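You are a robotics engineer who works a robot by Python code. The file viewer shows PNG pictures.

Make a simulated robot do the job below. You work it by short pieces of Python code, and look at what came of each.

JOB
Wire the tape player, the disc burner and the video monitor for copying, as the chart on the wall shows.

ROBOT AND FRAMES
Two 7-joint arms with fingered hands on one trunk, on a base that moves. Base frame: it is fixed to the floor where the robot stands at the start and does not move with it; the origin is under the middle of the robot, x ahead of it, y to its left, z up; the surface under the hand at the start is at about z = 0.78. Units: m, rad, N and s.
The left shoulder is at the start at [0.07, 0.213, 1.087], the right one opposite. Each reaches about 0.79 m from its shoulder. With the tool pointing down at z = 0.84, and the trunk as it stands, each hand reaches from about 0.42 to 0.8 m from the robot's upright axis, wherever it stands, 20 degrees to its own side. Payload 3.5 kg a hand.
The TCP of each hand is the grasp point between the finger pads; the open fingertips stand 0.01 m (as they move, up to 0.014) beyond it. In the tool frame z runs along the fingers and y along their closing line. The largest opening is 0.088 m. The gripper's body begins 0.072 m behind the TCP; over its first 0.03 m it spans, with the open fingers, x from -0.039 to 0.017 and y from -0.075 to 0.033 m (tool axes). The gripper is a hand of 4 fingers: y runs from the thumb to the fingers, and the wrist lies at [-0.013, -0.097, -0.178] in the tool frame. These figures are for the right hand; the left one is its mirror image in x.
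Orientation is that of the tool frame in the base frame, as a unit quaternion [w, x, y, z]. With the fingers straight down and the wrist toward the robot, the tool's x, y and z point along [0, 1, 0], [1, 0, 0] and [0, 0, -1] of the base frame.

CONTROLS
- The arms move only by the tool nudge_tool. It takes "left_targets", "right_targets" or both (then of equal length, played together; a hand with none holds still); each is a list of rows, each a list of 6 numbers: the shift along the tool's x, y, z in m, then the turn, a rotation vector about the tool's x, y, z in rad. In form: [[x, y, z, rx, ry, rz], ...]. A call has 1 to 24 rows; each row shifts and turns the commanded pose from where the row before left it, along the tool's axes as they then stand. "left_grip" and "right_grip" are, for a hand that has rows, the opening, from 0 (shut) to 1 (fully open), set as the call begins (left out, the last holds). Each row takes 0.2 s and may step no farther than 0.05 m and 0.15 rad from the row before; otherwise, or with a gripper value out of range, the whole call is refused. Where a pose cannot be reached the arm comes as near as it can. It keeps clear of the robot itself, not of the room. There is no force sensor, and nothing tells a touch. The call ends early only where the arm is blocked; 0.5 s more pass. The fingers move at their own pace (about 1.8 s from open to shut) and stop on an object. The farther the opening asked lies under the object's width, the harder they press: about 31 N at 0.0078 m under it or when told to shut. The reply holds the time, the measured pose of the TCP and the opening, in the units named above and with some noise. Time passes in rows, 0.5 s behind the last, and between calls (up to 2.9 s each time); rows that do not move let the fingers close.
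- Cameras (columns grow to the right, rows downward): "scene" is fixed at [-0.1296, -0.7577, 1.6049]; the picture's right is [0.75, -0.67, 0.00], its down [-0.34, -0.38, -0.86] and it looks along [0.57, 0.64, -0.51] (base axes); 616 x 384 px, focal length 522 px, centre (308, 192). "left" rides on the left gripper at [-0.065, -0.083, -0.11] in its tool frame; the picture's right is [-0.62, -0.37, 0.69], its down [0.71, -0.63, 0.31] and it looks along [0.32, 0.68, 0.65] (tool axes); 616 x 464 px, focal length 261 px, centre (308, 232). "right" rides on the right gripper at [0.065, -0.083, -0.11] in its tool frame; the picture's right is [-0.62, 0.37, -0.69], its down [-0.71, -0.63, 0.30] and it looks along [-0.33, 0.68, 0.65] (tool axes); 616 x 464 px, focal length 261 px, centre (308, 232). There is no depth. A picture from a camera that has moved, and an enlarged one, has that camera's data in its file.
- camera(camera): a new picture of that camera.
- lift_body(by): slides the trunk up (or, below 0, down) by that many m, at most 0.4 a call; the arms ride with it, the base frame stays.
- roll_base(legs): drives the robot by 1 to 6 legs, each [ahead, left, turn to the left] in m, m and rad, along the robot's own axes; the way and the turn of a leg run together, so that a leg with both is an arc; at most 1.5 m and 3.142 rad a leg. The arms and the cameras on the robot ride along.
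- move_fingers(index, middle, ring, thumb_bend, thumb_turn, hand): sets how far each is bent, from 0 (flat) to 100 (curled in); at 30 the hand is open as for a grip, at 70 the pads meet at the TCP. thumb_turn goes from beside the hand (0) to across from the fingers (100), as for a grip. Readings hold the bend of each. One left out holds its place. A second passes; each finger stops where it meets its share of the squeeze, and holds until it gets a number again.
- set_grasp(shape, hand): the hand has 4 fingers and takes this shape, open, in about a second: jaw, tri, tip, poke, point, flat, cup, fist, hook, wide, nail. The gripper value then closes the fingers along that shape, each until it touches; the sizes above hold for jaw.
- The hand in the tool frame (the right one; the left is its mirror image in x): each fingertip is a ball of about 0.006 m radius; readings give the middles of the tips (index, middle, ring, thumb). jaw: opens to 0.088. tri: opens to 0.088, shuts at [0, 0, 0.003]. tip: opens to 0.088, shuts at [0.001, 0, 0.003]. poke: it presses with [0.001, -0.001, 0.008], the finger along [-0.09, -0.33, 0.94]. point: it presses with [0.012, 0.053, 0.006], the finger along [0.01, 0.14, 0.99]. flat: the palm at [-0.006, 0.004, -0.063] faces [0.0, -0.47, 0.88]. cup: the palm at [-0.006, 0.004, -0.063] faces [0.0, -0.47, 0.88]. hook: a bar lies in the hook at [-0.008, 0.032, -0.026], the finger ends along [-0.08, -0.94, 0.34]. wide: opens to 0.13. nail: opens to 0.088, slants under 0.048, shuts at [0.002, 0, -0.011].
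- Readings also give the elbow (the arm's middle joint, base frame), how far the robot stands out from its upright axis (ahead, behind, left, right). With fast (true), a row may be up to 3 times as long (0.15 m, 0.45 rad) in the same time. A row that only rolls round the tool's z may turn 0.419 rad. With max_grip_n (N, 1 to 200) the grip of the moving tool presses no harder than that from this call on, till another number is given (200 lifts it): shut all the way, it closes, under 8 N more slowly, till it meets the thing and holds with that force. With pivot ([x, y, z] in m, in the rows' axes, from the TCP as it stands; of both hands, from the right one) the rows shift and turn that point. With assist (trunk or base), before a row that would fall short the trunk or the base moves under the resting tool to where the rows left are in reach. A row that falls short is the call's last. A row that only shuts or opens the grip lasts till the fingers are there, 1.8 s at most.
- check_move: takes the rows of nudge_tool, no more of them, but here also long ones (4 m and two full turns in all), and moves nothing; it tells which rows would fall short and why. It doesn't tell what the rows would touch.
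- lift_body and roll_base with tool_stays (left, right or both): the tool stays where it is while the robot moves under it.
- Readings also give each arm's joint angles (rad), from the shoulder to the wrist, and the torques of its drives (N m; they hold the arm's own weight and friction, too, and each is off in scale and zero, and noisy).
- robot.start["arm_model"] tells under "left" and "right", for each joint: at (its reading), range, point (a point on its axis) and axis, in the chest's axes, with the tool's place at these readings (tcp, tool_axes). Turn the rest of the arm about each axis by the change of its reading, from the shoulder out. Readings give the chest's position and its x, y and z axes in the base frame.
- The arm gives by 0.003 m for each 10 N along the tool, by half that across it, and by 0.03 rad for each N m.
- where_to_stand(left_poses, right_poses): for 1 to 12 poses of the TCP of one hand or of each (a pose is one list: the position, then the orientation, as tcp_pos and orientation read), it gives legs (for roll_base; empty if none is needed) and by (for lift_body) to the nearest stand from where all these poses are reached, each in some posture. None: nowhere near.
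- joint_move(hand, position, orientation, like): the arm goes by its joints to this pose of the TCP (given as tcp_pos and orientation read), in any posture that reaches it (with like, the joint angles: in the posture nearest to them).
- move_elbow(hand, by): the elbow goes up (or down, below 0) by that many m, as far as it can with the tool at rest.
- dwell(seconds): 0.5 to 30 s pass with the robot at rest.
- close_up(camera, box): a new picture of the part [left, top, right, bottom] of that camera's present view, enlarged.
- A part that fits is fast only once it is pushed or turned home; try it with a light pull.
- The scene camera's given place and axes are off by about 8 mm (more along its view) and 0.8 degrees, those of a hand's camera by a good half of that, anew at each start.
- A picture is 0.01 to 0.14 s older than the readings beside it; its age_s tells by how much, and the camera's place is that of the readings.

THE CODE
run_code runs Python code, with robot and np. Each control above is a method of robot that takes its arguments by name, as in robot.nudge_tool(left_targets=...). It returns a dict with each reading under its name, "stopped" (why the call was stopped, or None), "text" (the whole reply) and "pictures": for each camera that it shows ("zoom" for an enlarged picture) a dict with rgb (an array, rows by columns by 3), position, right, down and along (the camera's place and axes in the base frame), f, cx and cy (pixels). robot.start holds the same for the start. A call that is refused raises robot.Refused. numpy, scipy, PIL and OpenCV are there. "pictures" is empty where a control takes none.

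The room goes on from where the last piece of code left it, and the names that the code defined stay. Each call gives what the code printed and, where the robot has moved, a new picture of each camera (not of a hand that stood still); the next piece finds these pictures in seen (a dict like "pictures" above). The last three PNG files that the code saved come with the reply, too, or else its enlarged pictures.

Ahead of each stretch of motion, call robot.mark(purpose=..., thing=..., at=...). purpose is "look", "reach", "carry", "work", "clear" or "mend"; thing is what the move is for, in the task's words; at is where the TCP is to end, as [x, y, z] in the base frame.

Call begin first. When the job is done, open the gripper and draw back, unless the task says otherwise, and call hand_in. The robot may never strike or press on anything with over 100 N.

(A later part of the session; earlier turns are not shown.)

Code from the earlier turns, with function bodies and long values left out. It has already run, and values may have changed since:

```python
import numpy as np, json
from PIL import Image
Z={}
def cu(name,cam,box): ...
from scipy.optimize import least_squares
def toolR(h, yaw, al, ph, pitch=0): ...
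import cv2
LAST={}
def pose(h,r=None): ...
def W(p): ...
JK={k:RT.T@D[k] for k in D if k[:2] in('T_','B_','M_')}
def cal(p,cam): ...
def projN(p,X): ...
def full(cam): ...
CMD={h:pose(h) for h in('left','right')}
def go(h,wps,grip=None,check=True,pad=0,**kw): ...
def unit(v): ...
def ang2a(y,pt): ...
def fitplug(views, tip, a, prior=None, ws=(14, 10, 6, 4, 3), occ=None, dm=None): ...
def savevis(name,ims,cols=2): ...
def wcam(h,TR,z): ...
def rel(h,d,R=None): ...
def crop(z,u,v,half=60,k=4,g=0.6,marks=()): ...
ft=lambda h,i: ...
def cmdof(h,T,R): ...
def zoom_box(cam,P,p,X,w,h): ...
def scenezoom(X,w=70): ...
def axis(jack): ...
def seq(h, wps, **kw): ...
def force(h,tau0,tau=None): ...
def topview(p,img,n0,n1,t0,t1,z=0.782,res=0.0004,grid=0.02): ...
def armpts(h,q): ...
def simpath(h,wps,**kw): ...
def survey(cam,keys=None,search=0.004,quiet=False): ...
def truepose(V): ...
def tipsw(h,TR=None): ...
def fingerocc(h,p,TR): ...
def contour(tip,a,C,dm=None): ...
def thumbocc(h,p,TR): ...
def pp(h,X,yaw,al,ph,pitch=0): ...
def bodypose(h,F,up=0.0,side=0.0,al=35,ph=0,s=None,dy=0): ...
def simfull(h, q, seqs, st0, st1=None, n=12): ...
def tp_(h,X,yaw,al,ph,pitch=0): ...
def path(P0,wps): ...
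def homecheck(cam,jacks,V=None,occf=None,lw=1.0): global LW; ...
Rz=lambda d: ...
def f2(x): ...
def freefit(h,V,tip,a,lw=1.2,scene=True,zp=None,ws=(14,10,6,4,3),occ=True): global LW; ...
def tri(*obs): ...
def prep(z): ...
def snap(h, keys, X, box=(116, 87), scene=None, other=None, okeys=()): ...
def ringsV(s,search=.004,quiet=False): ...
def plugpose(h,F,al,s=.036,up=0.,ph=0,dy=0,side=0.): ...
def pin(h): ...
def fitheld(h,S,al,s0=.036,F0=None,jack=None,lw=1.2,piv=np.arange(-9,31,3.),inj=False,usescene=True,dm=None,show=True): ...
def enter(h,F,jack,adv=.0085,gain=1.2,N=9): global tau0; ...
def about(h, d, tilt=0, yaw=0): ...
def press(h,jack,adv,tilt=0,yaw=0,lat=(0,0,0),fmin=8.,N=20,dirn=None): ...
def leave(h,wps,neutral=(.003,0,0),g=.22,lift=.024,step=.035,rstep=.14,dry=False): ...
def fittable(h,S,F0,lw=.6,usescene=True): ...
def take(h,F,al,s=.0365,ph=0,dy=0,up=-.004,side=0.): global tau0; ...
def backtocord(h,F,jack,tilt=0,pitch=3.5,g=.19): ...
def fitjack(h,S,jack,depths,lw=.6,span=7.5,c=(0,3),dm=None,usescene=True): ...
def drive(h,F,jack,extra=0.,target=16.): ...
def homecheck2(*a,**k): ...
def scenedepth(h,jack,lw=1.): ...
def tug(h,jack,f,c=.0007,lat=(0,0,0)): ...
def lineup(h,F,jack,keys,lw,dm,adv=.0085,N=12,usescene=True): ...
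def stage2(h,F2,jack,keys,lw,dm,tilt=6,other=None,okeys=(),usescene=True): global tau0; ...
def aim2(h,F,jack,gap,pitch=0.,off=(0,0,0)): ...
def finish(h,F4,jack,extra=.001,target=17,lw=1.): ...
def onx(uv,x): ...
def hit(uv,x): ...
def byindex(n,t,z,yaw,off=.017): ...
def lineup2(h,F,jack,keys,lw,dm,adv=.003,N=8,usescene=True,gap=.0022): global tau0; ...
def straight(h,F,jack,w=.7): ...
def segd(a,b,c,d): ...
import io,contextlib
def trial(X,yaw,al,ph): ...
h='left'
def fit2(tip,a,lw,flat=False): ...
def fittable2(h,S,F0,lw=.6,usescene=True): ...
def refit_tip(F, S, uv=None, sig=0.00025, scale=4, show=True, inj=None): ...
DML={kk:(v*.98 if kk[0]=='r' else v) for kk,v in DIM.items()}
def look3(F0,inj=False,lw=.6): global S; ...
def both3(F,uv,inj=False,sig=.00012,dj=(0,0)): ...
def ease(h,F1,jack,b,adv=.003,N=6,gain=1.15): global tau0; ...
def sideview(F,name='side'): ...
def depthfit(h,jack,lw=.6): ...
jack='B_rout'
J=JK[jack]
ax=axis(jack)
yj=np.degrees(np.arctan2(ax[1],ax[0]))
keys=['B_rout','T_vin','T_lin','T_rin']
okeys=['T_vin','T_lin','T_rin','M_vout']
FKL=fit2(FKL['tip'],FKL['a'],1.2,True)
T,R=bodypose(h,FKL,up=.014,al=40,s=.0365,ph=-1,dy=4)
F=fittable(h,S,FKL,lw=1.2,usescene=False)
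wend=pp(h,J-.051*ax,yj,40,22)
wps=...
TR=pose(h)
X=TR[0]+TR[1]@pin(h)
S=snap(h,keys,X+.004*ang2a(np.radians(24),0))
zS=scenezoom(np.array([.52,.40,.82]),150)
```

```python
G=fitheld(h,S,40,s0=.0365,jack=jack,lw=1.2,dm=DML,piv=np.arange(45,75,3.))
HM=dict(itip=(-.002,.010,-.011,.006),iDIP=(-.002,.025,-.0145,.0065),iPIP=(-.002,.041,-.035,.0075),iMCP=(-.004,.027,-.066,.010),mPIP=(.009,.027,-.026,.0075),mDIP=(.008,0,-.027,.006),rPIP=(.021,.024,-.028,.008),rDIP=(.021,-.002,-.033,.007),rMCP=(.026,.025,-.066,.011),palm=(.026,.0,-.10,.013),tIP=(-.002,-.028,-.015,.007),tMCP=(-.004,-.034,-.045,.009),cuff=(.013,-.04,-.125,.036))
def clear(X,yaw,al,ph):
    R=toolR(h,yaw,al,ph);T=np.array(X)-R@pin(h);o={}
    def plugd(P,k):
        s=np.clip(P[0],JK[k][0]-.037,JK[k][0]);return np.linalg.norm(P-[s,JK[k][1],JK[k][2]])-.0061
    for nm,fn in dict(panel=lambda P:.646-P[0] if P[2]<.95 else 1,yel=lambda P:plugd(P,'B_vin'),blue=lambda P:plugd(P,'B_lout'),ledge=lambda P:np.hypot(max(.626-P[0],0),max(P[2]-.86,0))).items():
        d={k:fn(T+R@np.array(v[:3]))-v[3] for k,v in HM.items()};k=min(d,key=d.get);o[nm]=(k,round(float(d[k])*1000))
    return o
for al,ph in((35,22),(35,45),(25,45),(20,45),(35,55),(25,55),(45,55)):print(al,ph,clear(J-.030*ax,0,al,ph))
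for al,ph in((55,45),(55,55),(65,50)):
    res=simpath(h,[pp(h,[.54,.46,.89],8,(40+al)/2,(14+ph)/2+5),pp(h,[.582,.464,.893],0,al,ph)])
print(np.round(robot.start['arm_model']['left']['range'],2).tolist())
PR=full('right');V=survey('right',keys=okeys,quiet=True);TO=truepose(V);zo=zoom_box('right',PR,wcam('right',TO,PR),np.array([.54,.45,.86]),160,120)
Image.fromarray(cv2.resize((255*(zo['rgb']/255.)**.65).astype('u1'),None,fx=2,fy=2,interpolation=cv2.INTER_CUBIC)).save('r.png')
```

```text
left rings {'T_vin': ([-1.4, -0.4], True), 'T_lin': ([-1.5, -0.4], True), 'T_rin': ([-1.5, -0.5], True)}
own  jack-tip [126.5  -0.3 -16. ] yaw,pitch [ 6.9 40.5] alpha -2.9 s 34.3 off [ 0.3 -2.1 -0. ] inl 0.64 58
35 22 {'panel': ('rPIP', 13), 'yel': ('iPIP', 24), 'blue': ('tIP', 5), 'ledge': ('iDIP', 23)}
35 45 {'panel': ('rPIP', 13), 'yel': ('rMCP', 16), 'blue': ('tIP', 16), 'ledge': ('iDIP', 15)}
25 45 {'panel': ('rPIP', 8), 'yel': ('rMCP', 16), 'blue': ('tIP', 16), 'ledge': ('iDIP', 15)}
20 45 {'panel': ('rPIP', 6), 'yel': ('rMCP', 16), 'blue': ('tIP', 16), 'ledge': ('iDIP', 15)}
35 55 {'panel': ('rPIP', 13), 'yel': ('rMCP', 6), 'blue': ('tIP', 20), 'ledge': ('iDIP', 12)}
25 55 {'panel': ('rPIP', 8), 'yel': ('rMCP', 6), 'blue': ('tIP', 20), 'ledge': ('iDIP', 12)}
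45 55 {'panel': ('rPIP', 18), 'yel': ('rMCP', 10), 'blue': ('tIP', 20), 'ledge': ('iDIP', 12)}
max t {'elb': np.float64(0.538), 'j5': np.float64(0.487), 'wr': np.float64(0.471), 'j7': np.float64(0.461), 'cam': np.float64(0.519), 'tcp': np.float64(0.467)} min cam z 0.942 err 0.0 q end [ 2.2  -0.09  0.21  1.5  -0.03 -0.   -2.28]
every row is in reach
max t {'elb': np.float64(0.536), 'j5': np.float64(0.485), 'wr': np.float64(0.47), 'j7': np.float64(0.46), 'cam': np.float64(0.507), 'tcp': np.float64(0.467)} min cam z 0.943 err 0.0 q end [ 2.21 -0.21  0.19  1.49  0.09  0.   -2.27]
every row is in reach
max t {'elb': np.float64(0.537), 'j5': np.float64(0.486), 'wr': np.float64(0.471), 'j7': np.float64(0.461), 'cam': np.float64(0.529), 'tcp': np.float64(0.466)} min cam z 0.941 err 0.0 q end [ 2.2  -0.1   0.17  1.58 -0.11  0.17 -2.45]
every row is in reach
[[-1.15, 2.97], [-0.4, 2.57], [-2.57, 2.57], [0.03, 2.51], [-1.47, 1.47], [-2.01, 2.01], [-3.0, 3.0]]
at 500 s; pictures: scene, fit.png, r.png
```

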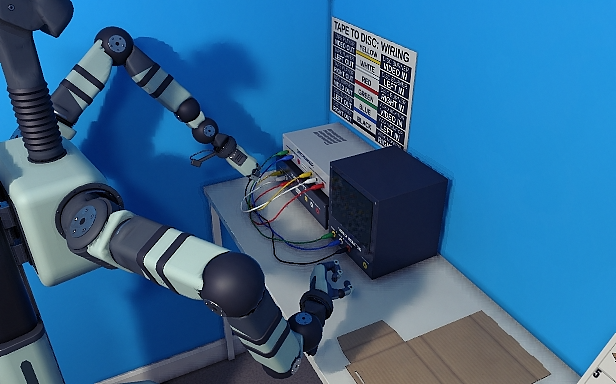

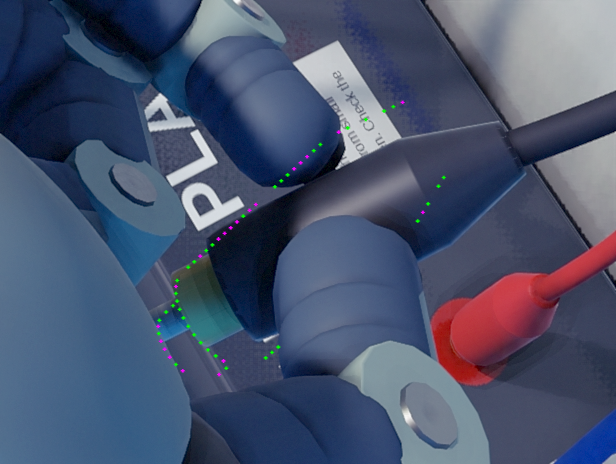

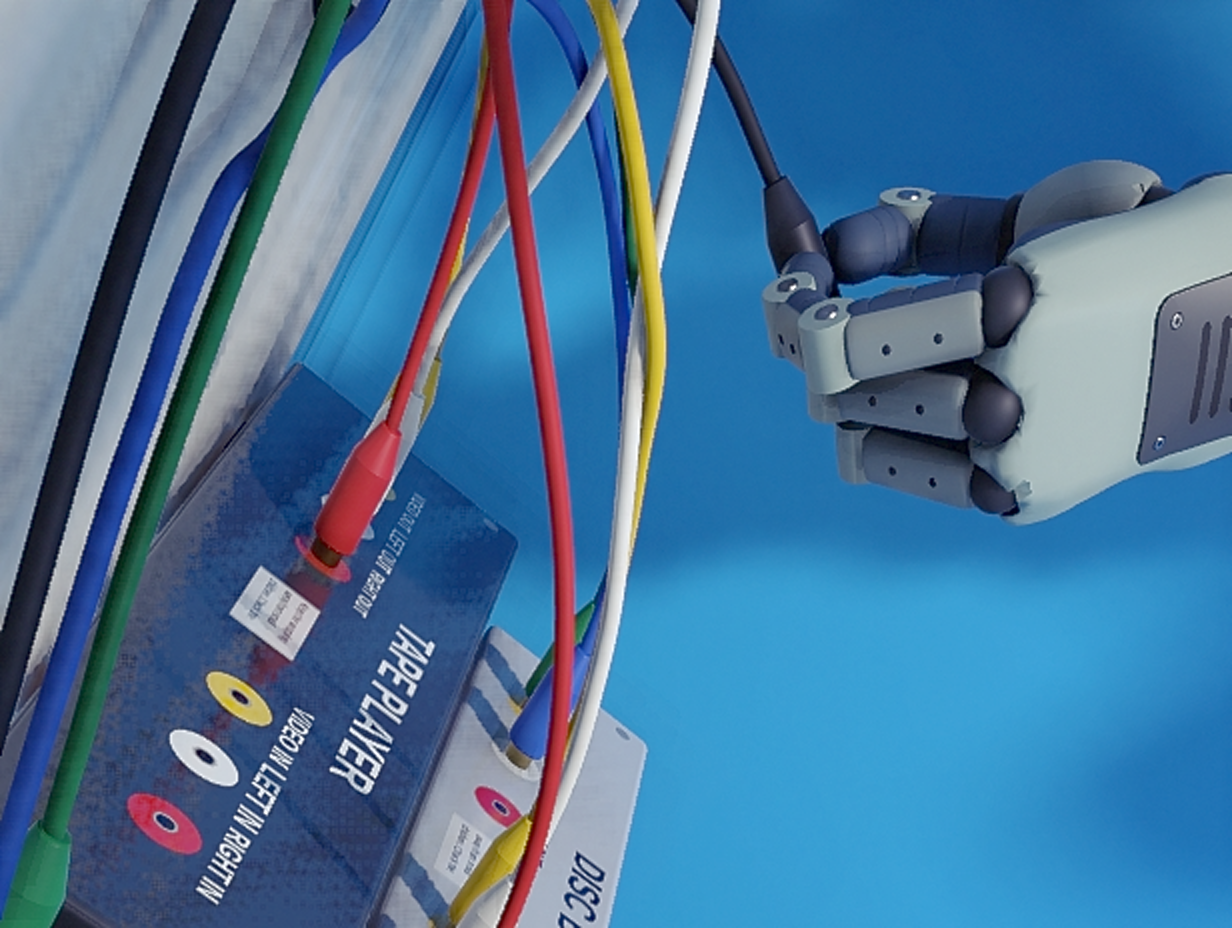

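```python
TR=G['TR'];z=S['own']['z'];p=wcam(h,TR,z);po=wcam('right',TO,zo);m=TR[0]+TR[1]@(0.5*(ft(h,0)+ft(h,3)))
def f(x):
    a=ang2a(*x[3:]);t=x[:3];return np.r_[projN(p,t-.0506*a)-[513,148],projN(p,t-.0136*a)-[190,312],(projN(po,t-.0506*a)-np.array([778,181])/2)*2,a@TR[1][:,1]*30]
a0=ang2a(np.radians(10),np.radians(55));s=least_squares(f,np.r_[m+.033*a0,np.radians([10,55])],x_scale=[1e-3]*3+[.03]*2);print(np.round(s.fun,1))
zo2=zoom_box('right',PR,wcam('right',TO,PR),m,103,78);zo2['lw']=1.2;po2=wcam('right',TO,zo2)
Gq=fitplug([(p,z),(po2,zo2)],s.x[:3],ang2a(*s.x[3:]),ws=(6,4,3),occ=[thumbocc(h,p,TR),fingerocc(h,po2,TR)],dm=DML)
d=m-Gq['tip'];al_=TR[1].T@Gq['a'];print('a tool',np.round(al_,2),'alpha',np.degrees(np.arctan2(al_[2],al_[0])),'s',-d@Gq['a'],'off tool',np.round(TR[1].T@(d-(d@Gq['a'])*Gq['a'])*1000,1),'yaw pitch',np.degrees([np.arctan2(Gq['a'][1],Gq['a'][0]),np.arcsin(Gq['a'][2])]),LAST['left_fingertips'])
u,v=projN(po2,m);mk=[(*projN(po2,TR[0]+TR[1]@ft(h,i)),1) for i in range(4)]
I=Gq['vis'][0].copy()
for i in range(4):
    q=projN(p,TR[0]+TR[1]@ft(h,i));cv2.circle(I,(int(q[0]),int(q[1])),4,(255,255,0),-1)
savevis('fit',[I,crop(zo2,u,v,102,3,marks=mk+[(*q,.02) for q in projN(po2,contour(Gq['tip'],Gq['a'],po2['position'])[0])])])
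```

```text
[-0.5  0.1 -0.3  0.3 -1.1 -1.5  2.2]
a tool [ 0.89  0.06 -0.46] alpha -27.45394160916363 s 0.03033645001875336 off tool [-3.2 -0.3 -6.1] yaw pitch [-12.2841  62.1127] [[-0.0036, 0.0086, -0.0109], [0.0072, -0.0026, -0.0451], [0.0214, -0.0048, -0.0515], [-0.0016, -0.0114, -0.012]]
at 500 s; pictures: fit.png
```

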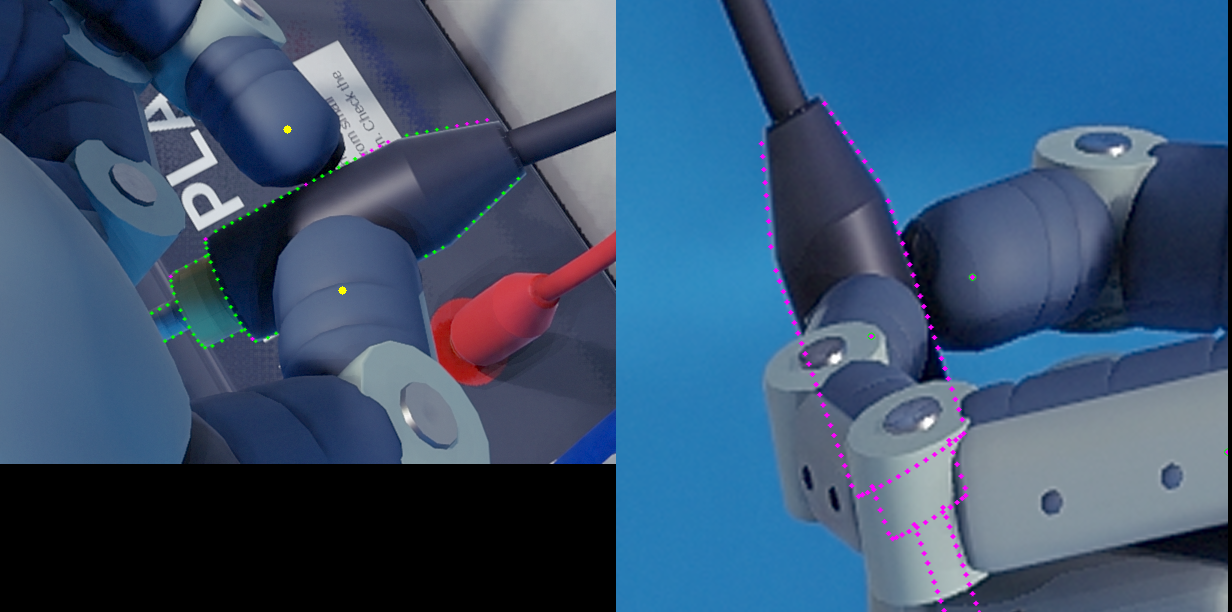

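```python
wps=[pp(h,[.545,.46,.884],8,48,24),pp(h,[.580,.466,.888],2,56,48)]
res=simpath(h,wps,step=.022,rstep=.12)
r=go(h,wps,step=.022,rstep=.12,max_grip_n=4)
TR=pose(h);X=TR[0]+TR[1]@pin(h);S=snap(h,keys,X+.004*ax,scene=X+.02*ax,other='right',okeys=okeys);print(LAST['left_finger_gap'])
zS=scenezoom(np.array([.52,.36,.82]),170)
savevis('g',[(255*(q['rgb']/255.)**.65).astype('u1') for q in (S['own']['z'],S['other']['z'],S['scene'])],3)
Image.fromarray(cv2.resize((255*(zS['rgb']/255.)**.65).astype('u1'),None,fx=2,fy=2,interpolation=cv2.INTER_CUBIC)).save('z1.png')
```

```text
max t {'elb': np.float64(0.542), 'j5': np.float64(0.5), 'wr': np.float64(0.482), 'j7': np.float64(0.468), 'cam': np.float64(0.515), 'tcp': np.float64(0.469)} min cam z 0.934 err 0.0 q end [ 2.2  -0.14  0.2   1.51  0.02  0.04 -2.26]
every row is in reach
9 rows; off mm [0.4 2.  2.9] mrad [-1.1 -5.9  3.9] stopped None | []
0.0045
at 503 s; pictures: scene, left, g.png, z1.png
```

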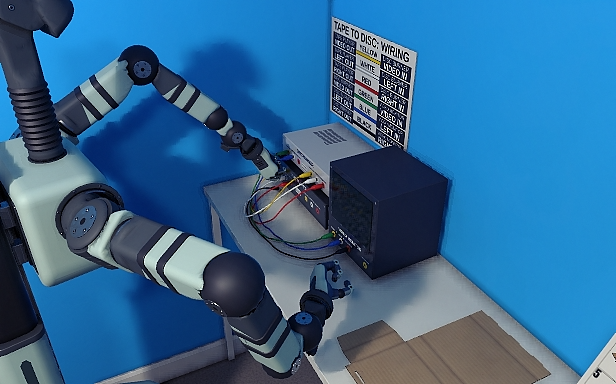

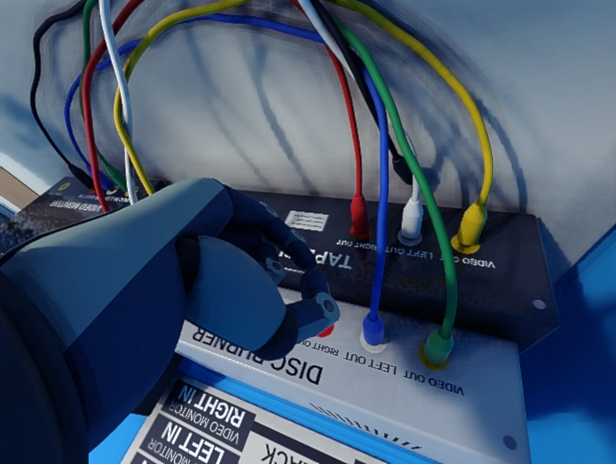

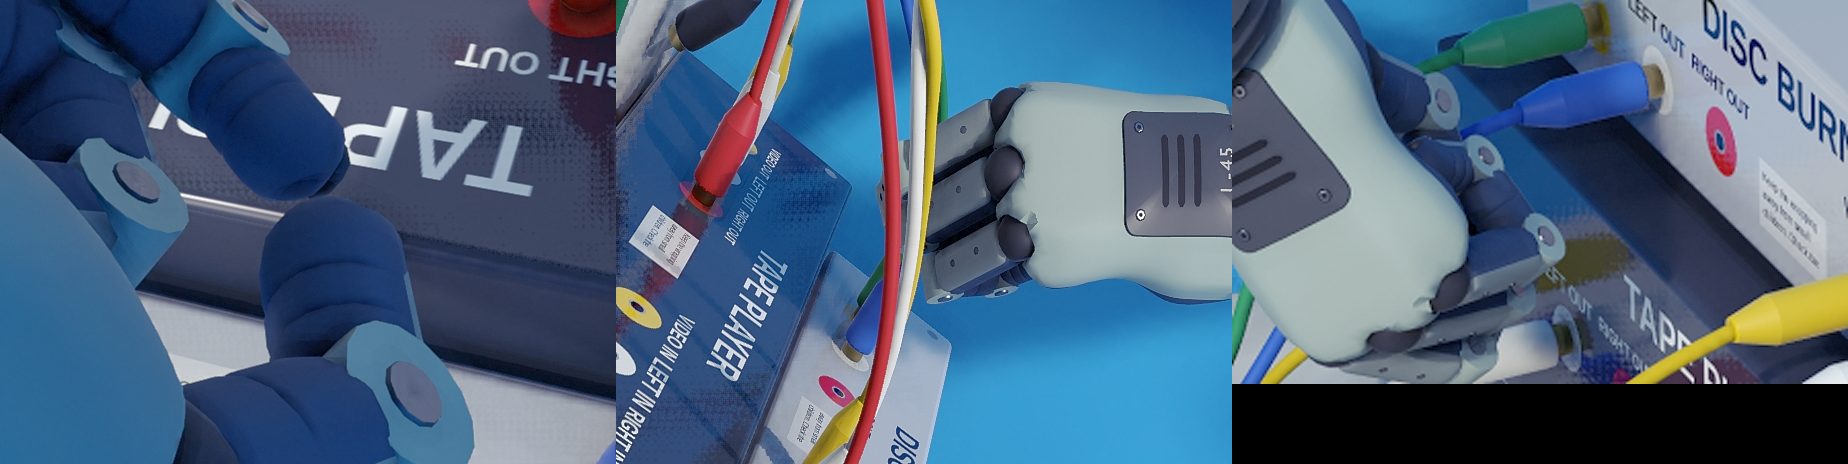

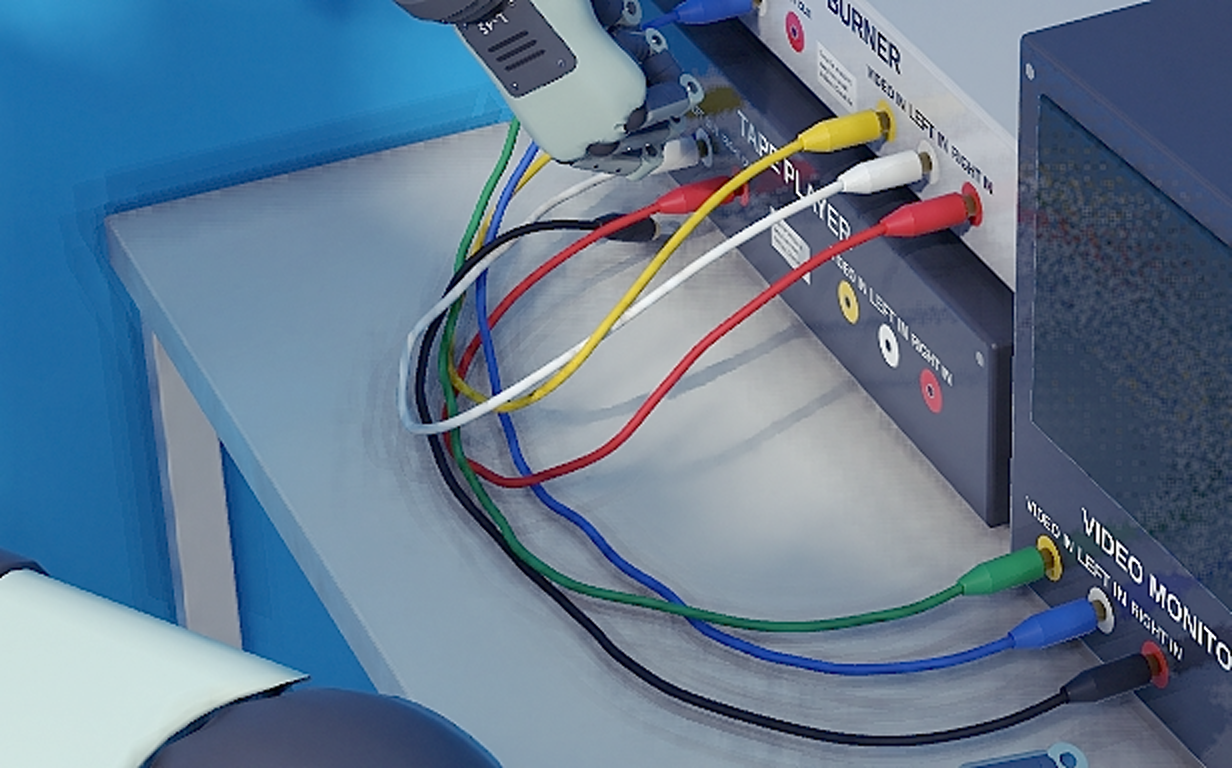

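```python
PL=full('left');VL=survey('left',keys=['T_vin','T_lin','T_rin'],quiet=True);TRL=truepose(VL);pL=wcam('left',TRL,PL)
zl=zoom_box('left',PL,pL,np.array([.55,.49,.80]),206,155);pl=wcam('left',TRL,zl)
PR=full('right');V=survey('right',keys=okeys,quiet=True);TO=truepose(V);zo=zoom_box('right',PR,wcam('right',TO,PR),np.array([.55,.48,.81]),120,90);po=wcam('right',TO,zo)
zs=scenezoom(np.array([.53,.47,.80]),80);ps=cal(zs,'scene')
for nm,q in(('l',zl),('r',zo),('z1',zs)):Image.fromarray(cv2.resize((255*(q['rgb']/255.)**.55).astype('u1'),None,fx=2,fy=2,interpolation=cv2.INTER_CUBIC)).save(nm+'.png')
```

```text
left no rings
at 503 s; pictures: l.png, r.png, z1.png
```

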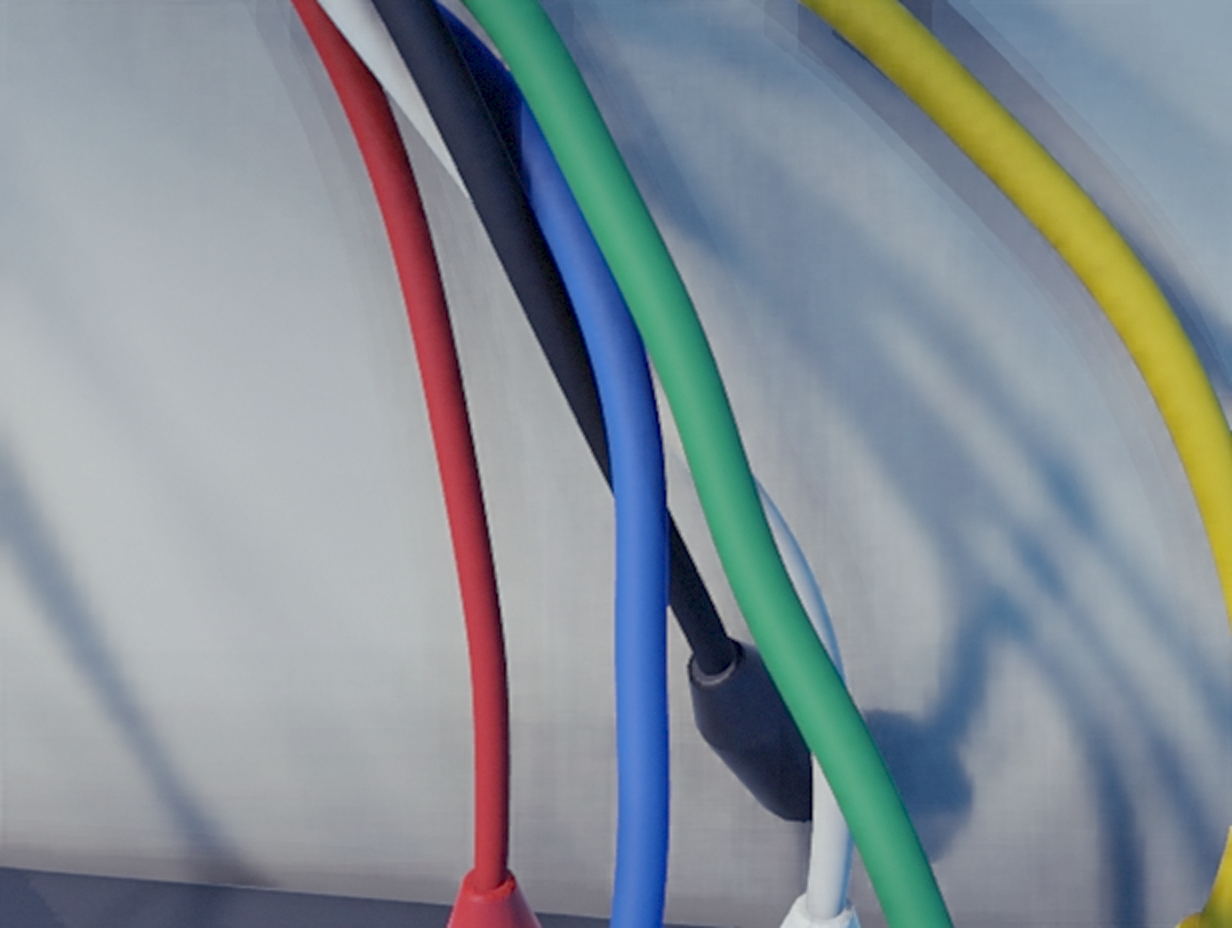

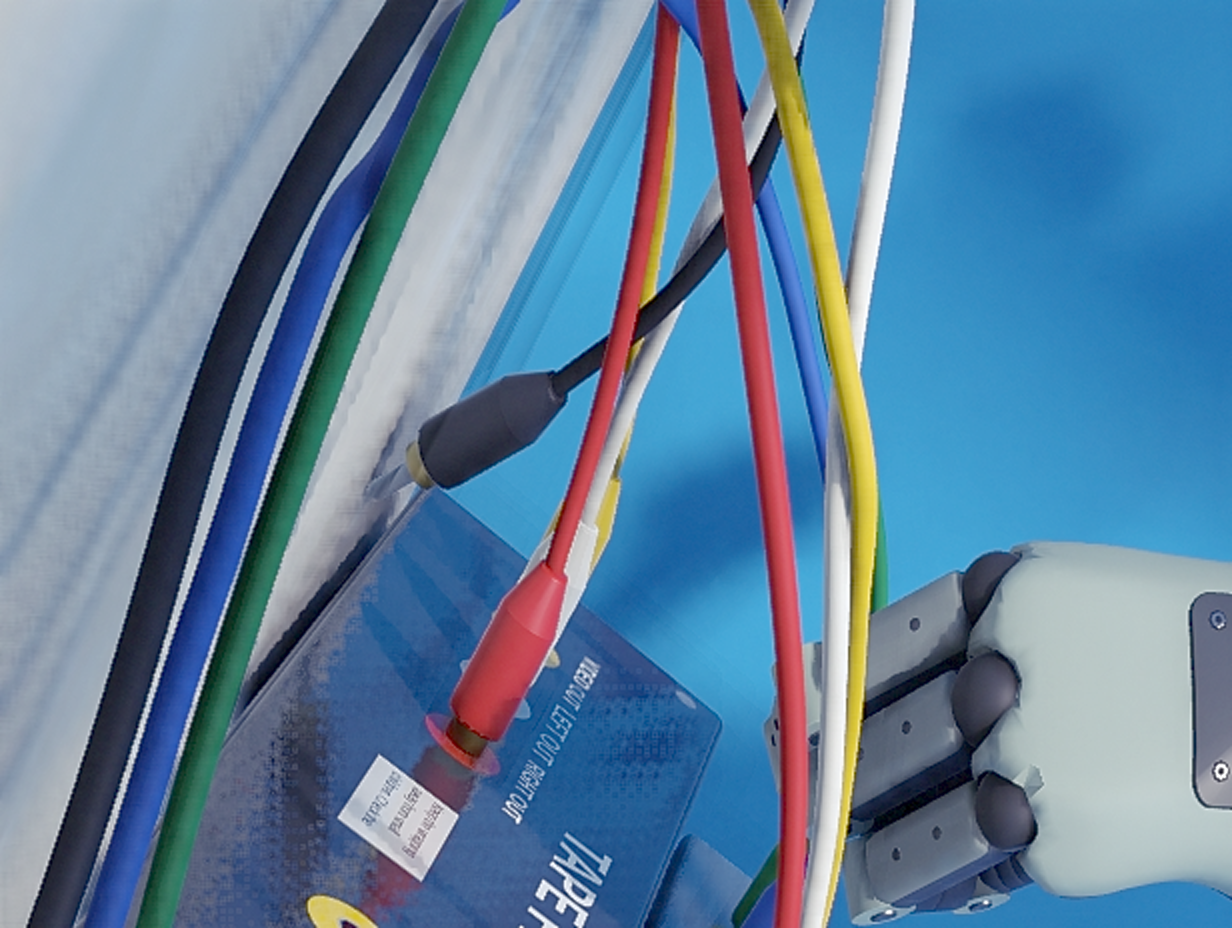

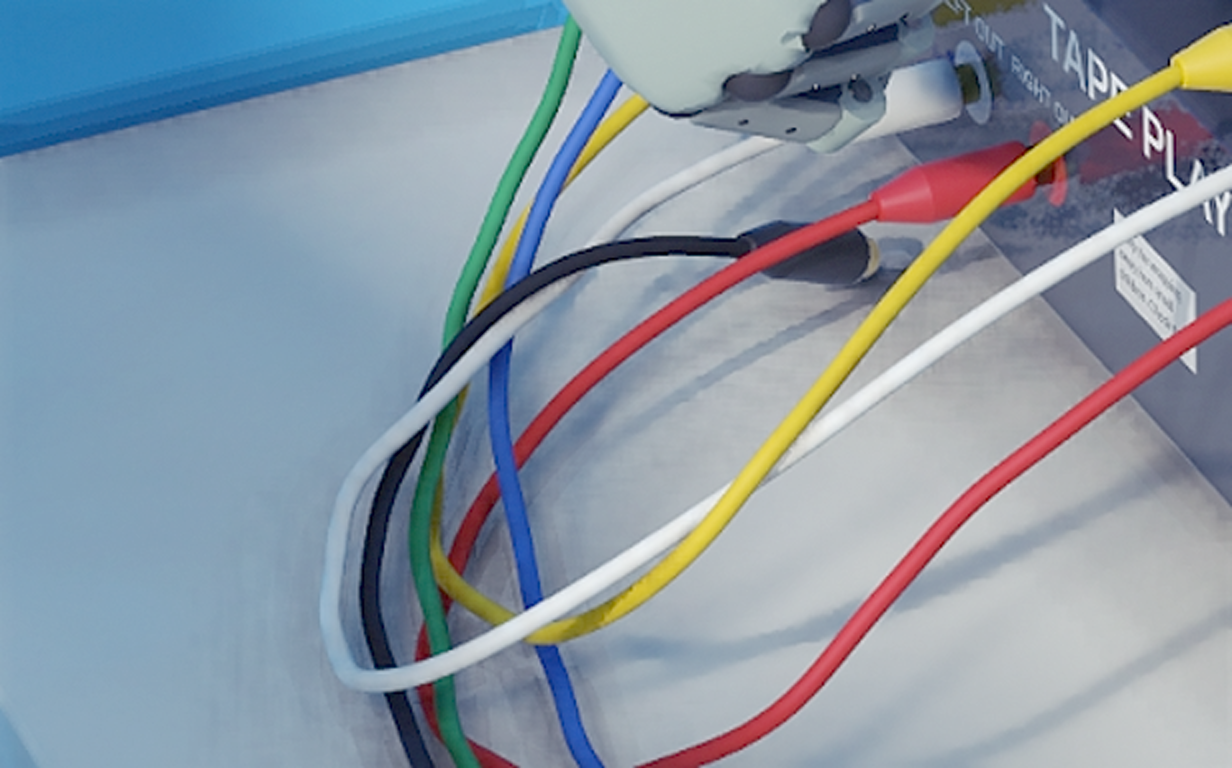

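```python
z3=scenezoom(np.array([.50,.28,.79]),170);p3=cal(z3,'scene');Image.fromarray(topview(p3,z3['rgb'],.38,.62,.08,.50,z=.782,res=.0004)).save('top.png')
def tri2(items):
    A=np.zeros((3,3));b=np.zeros(3)
    for p,uv in items:
        d=unit(p['along']+(uv[0]-p['cx'])/p['f']*p['right']+(uv[1]-p['cy'])/p['f']*p['down']);M=np.eye(3)-np.outer(d,d);A+=M;b+=M@p['position']
    return np.linalg.solve(A,b)
rear_=tri2([(pl,np.array([715,660])/2),(po,np.array([555,385])/2),(ps,np.array([745,245])/2)]);col_=tri2([(po,np.array([415,465])/2),(ps,np.array([873,257])/2)]);print(rear_,col_,np.linalg.norm(rear_-col_))
# black cord in 3D: nearest rays of hand-picked points
Ls=np.array([(700,243),(640,245),(580,260),(520,295),(470,335),(440,370),(400,455),(375,530),(370,610),(390,690),(420,760)])/2
for uv in Ls:
    d=unit(ps['along']+(uv[0]-ps['cx'])/ps['f']*ps['right']+(uv[1]-ps['cy'])/ps['f']*ps['down']);print(uv*2,[np.round(ps['position']+d*(z-ps['position'][2])/d[2],3).tolist() for z in(.782,.80,.83)])
```

```text
[0.5694 0.5009 0.8039] [0.601  0.5134 0.7863] 0.038326092172135055
[700. 243.] [[0.575, 0.541, 0.782], [0.564, 0.513, 0.8], [0.546, 0.466, 0.83]]
[640. 245.] [[0.564, 0.546, 0.782], [0.553, 0.517, 0.8], [0.536, 0.47, 0.83]]
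[580. 260.] [[0.551, 0.546, 0.782], [0.541, 0.517, 0.8], [0.524, 0.47, 0.83]]
[520. 295.] [[0.535, 0.538, 0.782], [0.525, 0.51, 0.8], [0.509, 0.463, 0.83]]
[470. 335.] [[0.521, 0.529, 0.782], [0.511, 0.501, 0.8], [0.495, 0.454, 0.83]]
[440. 370.] [[0.51, 0.519, 0.782], [0.501, 0.491, 0.8], [0.485, 0.445, 0.83]]
[400. 455.] [[0.492, 0.493, 0.782], [0.483, 0.466, 0.8], [0.468, 0.42, 0.83]]
[375. 530.] [[0.478, 0.47, 0.782], [0.47, 0.443, 0.8], [0.455, 0.398, 0.83]]
[370. 610.] [[0.468, 0.444, 0.782], [0.459, 0.418, 0.8], [0.445, 0.374, 0.83]]
[390. 690.] [[0.462, 0.417, 0.782], [0.453, 0.391, 0.8], [0.44, 0.349, 0.83]]
[420. 760.] [[0.459, 0.393, 0.782], [0.45, 0.368, 0.8], [0.437, 0.326, 0.83]]
at 503 s; pictures: top.png
```

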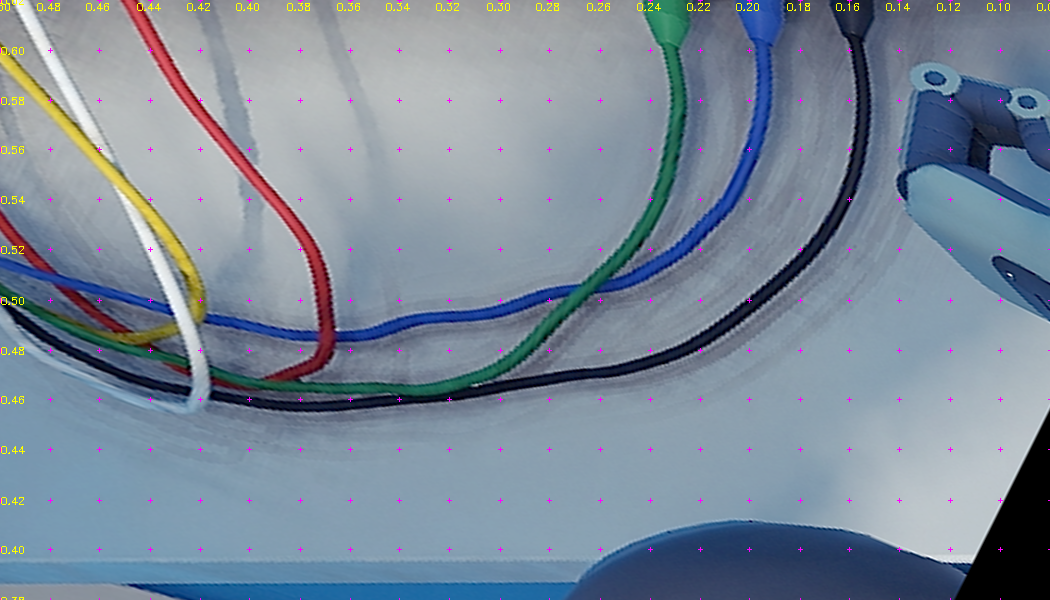

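```python
h='right';XC=np.array([.4693,.276,.782])
wps=[pp(h,[.48,.12,.86],-35,52,-6),pp(h,XC+[-.001,0,.018],-82,38,-1)]
res=simpath(h,wps);print({k:np.round(v,3).tolist() for k,v in res[-1][0].items()})
print({k:np.round(v,3).tolist() for k,v in armpts('left',np.array(LAST['left_joint angles'])).items()})
robot.mark(purpose='mend',thing='black cable, its cord, to pull the dropped plug clear',at=W(wps[-1][0]))
r=go(h,wps,grip=.13,step=.04,rstep=.14)
S=snap(h,['T_vin','T_lin','T_rin'],XC,scene=XC);TR=truepose(ringsV(S['own']));z=S['own']['z'];p=wcam(h,TR,z);zs=S['scene'];ps=cal(zs,'scene')
I1=topview(p,z['rgb'],.44,.52,.235,.315,z=.782,res=.00015,grid=.01);I2=topview(ps,zs['rgb'],.44,.52,.235,.315,z=.782,res=.00015,grid=.01)
savevis('g',[I1,I2,(255*(z['rgb']/255.)**.65).astype('u1')],3);print(tipsw(h,TR),LAST['right_finger_gap'])
```

```text
max t {'elb': np.float64(0.061), 'j5': np.float64(0.28), 'wr': np.float64(0.351), 'j7': np.float64(0.33), 'cam': np.float64(0.373), 'tcp': np.float64(0.268)} min cam z 0.828 err 0.0061 q end [ 0.89  0.2   1.89  1.62 -0.    2.01 -2.31]
right hand would fall short: row 7 (row 7: the arm can't take that pose from this posture; short by 0.008 m and 0.035 rad; another posture of the arm reaches the last pose; with assist the robot looks for a place from which the rows are in reach)
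{'elb': [0.313, 0.061, 0.908], 'j5': [0.356, 0.28, 0.925], 'wr': [0.363, 0.351, 0.936], 'j7': [0.4, 0.33, 0.902], 'cam': [0.375, 0.373, 0.835], 'tcp': [0.475, 0.268, 0.789]}
{'elb': [0.24, 0.462, 1.242], 'j5': [0.402, 0.451, 1.089], 'wr': [0.448, 0.448, 1.033], 'j7': [0.485, 0.445, 0.992], 'cam': [0.459, 0.515, 0.954], 'tcp': [0.588, 0.469, 0.888]}
NOT MOVED: right hand would fall short: row 12, 13 (row 12: joint 6 at its end (1 is at the shoulder); short by 0.004 m and 0.017 rad; another posture of the arm reaches the last pose; with assist the robot looks for a place from which the rows are in reach)
right fingertips at the last pose, as now bent (base frame): [[0.539, 0.144, 0.799], [0.522, 0.157, 0.828], [0.518, 0.151, 0.842], [0.509, 0.149, 0.8]]
right rings {'T_vin': ([-1.5, -0.3], True), 'T_lin': ([-1.1, -0.3], True), 'T_rin': ([-0.8, -0.3], True)}
[[0.5103, -0.0236, 0.8885], [0.5112, -0.0537, 0.8811]] 0.0183
at 503 s; pictures: scene, g.png
```

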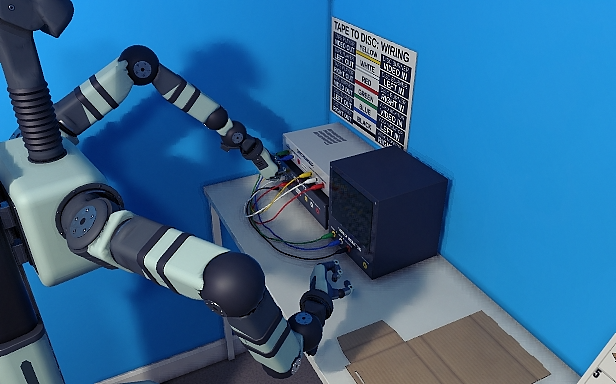

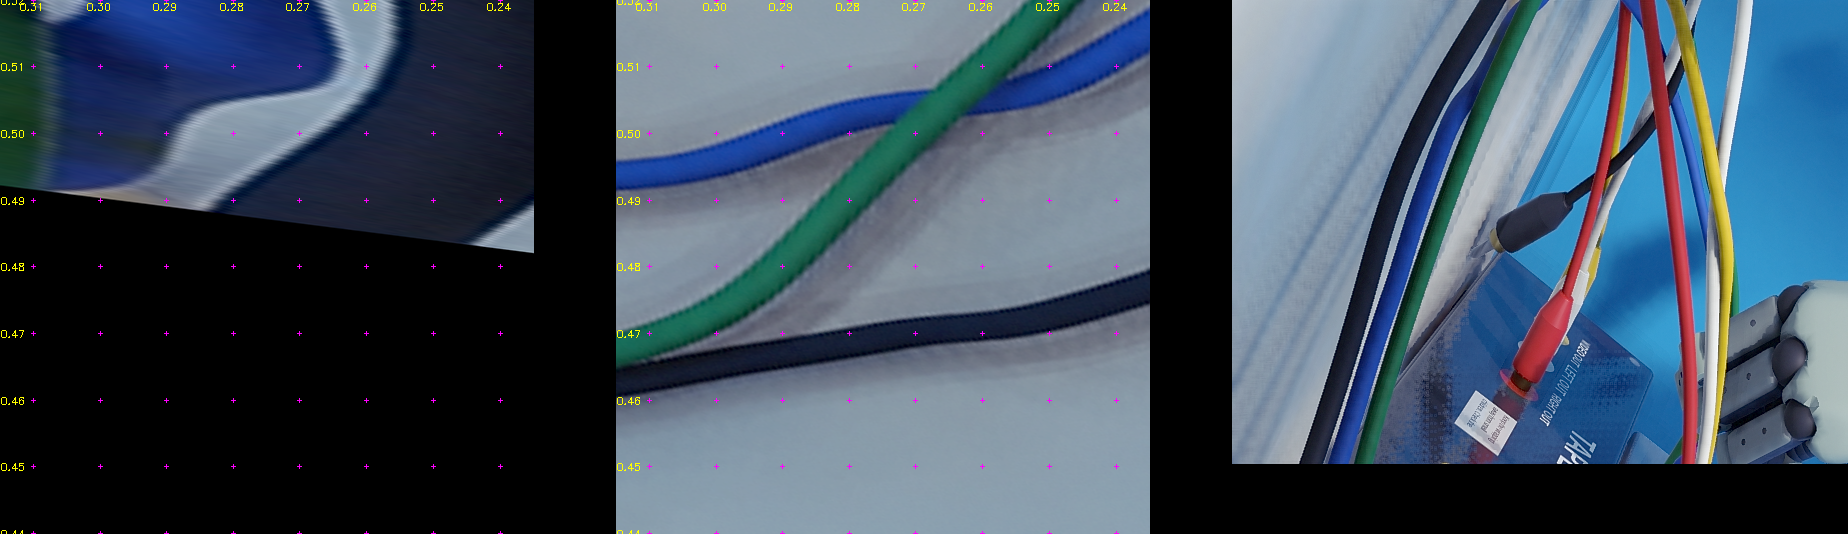

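```python
XC=np.array([.4700,.270,.782])
def tryp(wps,**kw):
    with contextlib.redirect_stdout(io.StringIO()) as b:res=simpath(h,wps,**kw)
    Q=np.array([r[2] for r in res]);print(len(res),'err',round(max(r[1] for r in res),4),'q end',np.round(Q[-1],2),'max|q5|,|q6|,|q7|',np.round(abs(Q[:,4:]).max(0),2),'elb',np.round(res[-1][0]['elb'],2),b.getvalue().split('\n')[1][:70]);return res
for al in(35,25):
  for via in([pp(h,[.52,.08,.86],0,45,-4),pp(h,[.48,.2,.84],-35,35,0)],[pp(h,[.51,.05,.86],0,35,0),pp(h,[.48,.18,.84],-40,25,0)],[pp(h,[.52,.06,.86],0,40,5),pp(h,[.49,.2,.84],-20,30,5)]):
    tryp(via+[pp(h,XC+[-.001,0,.018],-82,al,-1)],step=.04,rstep=.14)
```

```text
16 err 0.0 q end [ 1.93 -0.4   0.65  1.52  1.28  0.07  0.15] max|q5|,|q6|,|q7| [1.28 0.74 2.81] elb [0.3  0.22 1.16] every row is in reach
18 err 0.0 q end [ 1.93 -0.4   0.65  1.52  1.28  0.07  0.15] max|q5|,|q6|,|q7| [1.28 0.56 2.8 ] elb [0.3  0.22 1.16] every row is in reach
18 err 0.0 q end [ 1.93 -0.4   0.65  1.52  1.28  0.07  0.15] max|q5|,|q6|,|q7| [1.28 0.52 2.79] elb [0.3  0.22 1.16] every row is in reach
16 err 0.0 q end [ 2.02 -0.3   0.65  1.67  1.12  0.14  0.26] max|q5|,|q6|,|q7| [1.15 0.74 2.81] elb [0.31 0.2  1.19] every row is in reach
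17 err 0.0 q end [ 2.09 -0.4   0.54  1.7   0.97  0.06  0.33] max|q5|,|q6|,|q7| [1.17 0.56 2.79] elb [0.29 0.22 1.2 ] every row is in reach
18 err 0.0 q end [ 2.09 -0.4   0.54  1.7   0.97  0.06  0.33] max|q5|,|q6|,|q7| [1.17 0.51 2.79] elb [0.29 0.22 1.2 ] every row is in reach
at 503 s; pictures: scene
```

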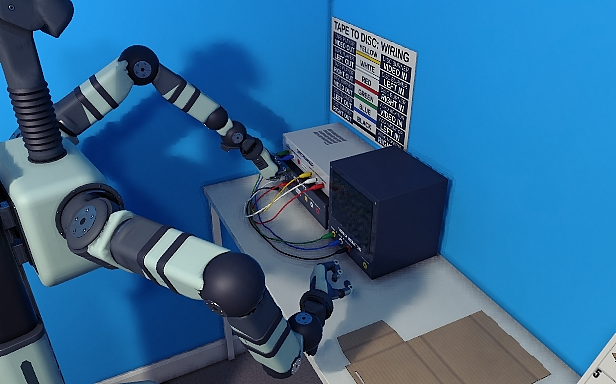

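```python
XC=np.array([.4718,.254,.782])
wps=[pp(h,[.52,.08,.86],0,45,-4),pp(h,[.48,.19,.84],-35,35,0),pp(h,XC+[-.001,0,.018],-80,35,-1)]
robot.mark(purpose='mend',thing='black cable, its cord, to pull the dropped plug clear',at=W(wps[-1][0]))
r=go(h,wps,grip=.13,step=.04,rstep=.14)
if r is not None:
    S=snap(h,['T_vin','T_lin','T_rin'],XC,scene=XC);TR=truepose(ringsV(S['own']));z=S['own']['z'];p=wcam(h,TR,z);zs=S['scene'];ps=cal(zs,'scene')
    I1=topview(p,z['rgb'],.44,.52,.215,.295,z=.782,res=.00015,grid=.01);I2=topview(ps,zs['rgb'],.44,.52,.215,.295,z=.782,res=.00015,grid=.01)
    savevis('g',[I1,I2,(255*(z['rgb']/255.)**.65).astype('u1')],3);print(tipsw(h,TR),LAST['right_finger_gap'],np.round((TR[0]-CMD[h][0])*1000,1))
```

```text
16 rows; off mm [-2.1  1.8 -0.2] mrad [-0.3 -5.3  6.2] stopped None | []
right rings {'T_lin': ([0.3, -0.7], True), 'T_rin': ([0.4, -0.7], True)}
[[0.4823, 0.2573, 0.7996], [0.4588, 0.254, 0.7998]] 0.0119 [-1.9  1.8  0.4]
at 506 s; pictures: scene, right, left, g.png
```

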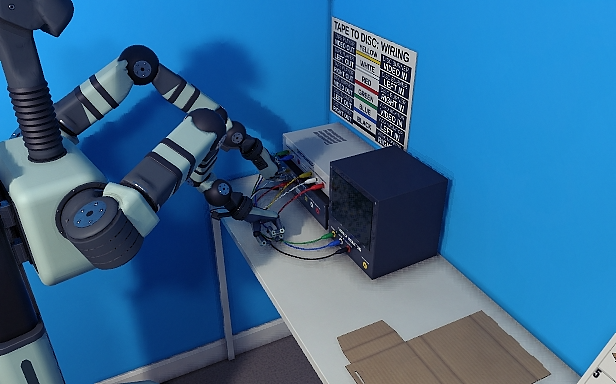

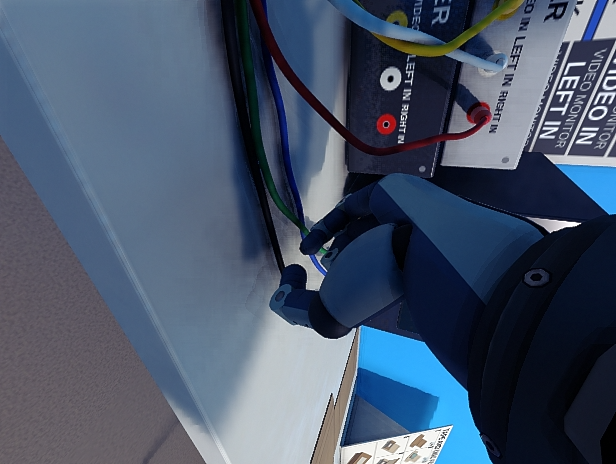

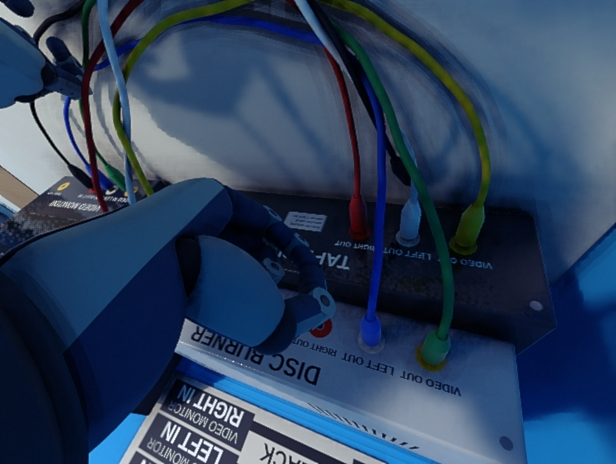

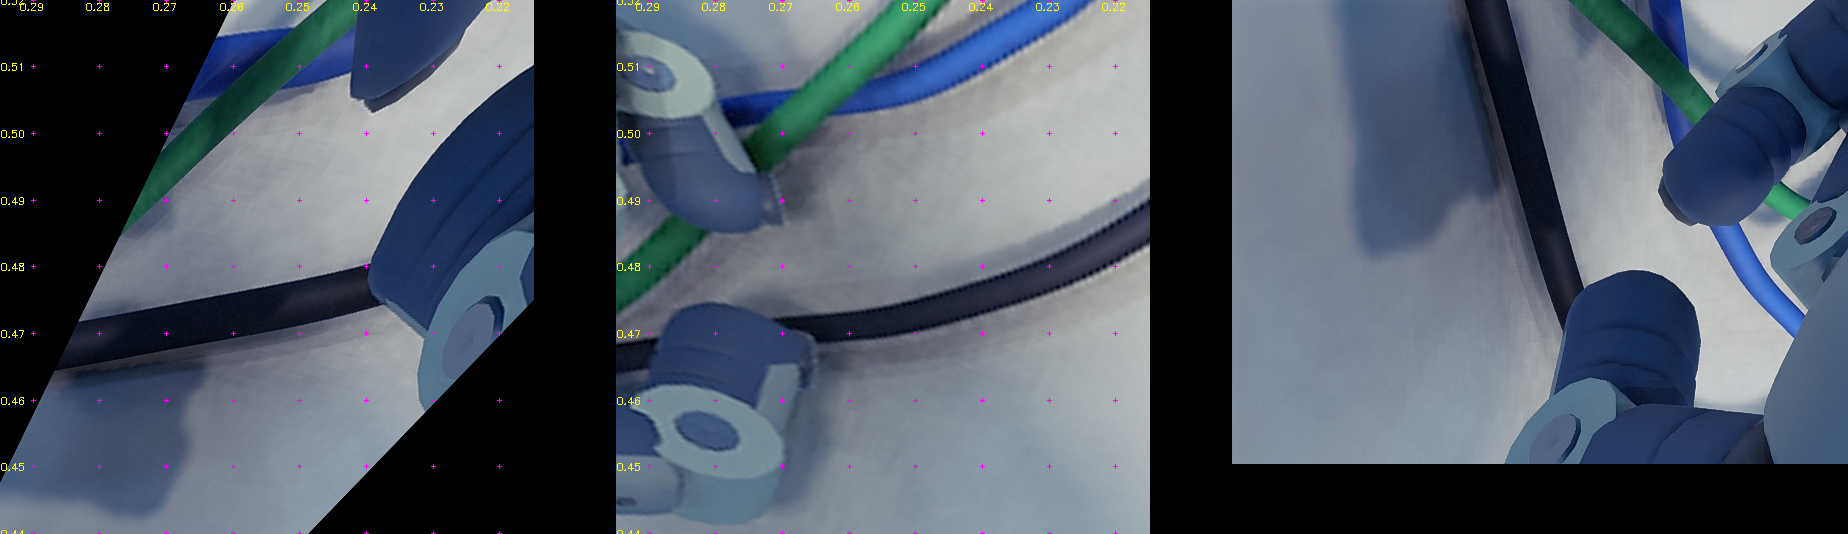

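```python
tau0=np.array(LAST[h+'_joint torques'])
go(h,[rel(h,[.0002,-.001,-.0168])],n=3,check=False);print(tipsw(h),force(h,tau0)[0])
box=[240,215,356,302];cu('a',h,box)
seq(h,[rel(h,[0,0,-.0003])]*4,right_grip=0.0,max_grip_n=7);print(tipsw(h),force(h,tau0)[0],LAST[h+'_finger_gap'])
cu('b',h,box);Z['d']=scenezoom(XC,30);savevis('g',[(255*(Z[k]['rgb']/255.)**.6).astype('u1') for k in'abd'],3)
```

```text
3 rows; off mm [-1.7  1.7  4.5] mrad [-0.9 -8.5  1.3] stopped None | []
[[0.4833, 0.2566, 0.7874], [0.4596, 0.2527, 0.7875]] [-0.2032  1.1134 -7.3826]
4 rows; off mm [1.4 3.2 5.9] mrad [  1.2 -12.2   2.6] stopped None tau [7.91, 0.81, 3.26, 0.36, -0.44, -1.16, 0.03] tips [ 0.0034  0.0072 -0.0101] [ 0.0018 -0.0048 -0.0112]
[[0.4812, 0.2581, 0.7868], [0.4694, 0.2553, 0.7883]] [-4.3938 -1.3728 -7.9271] 0.0
at 509 s; pictures: scene, right, g.png
```

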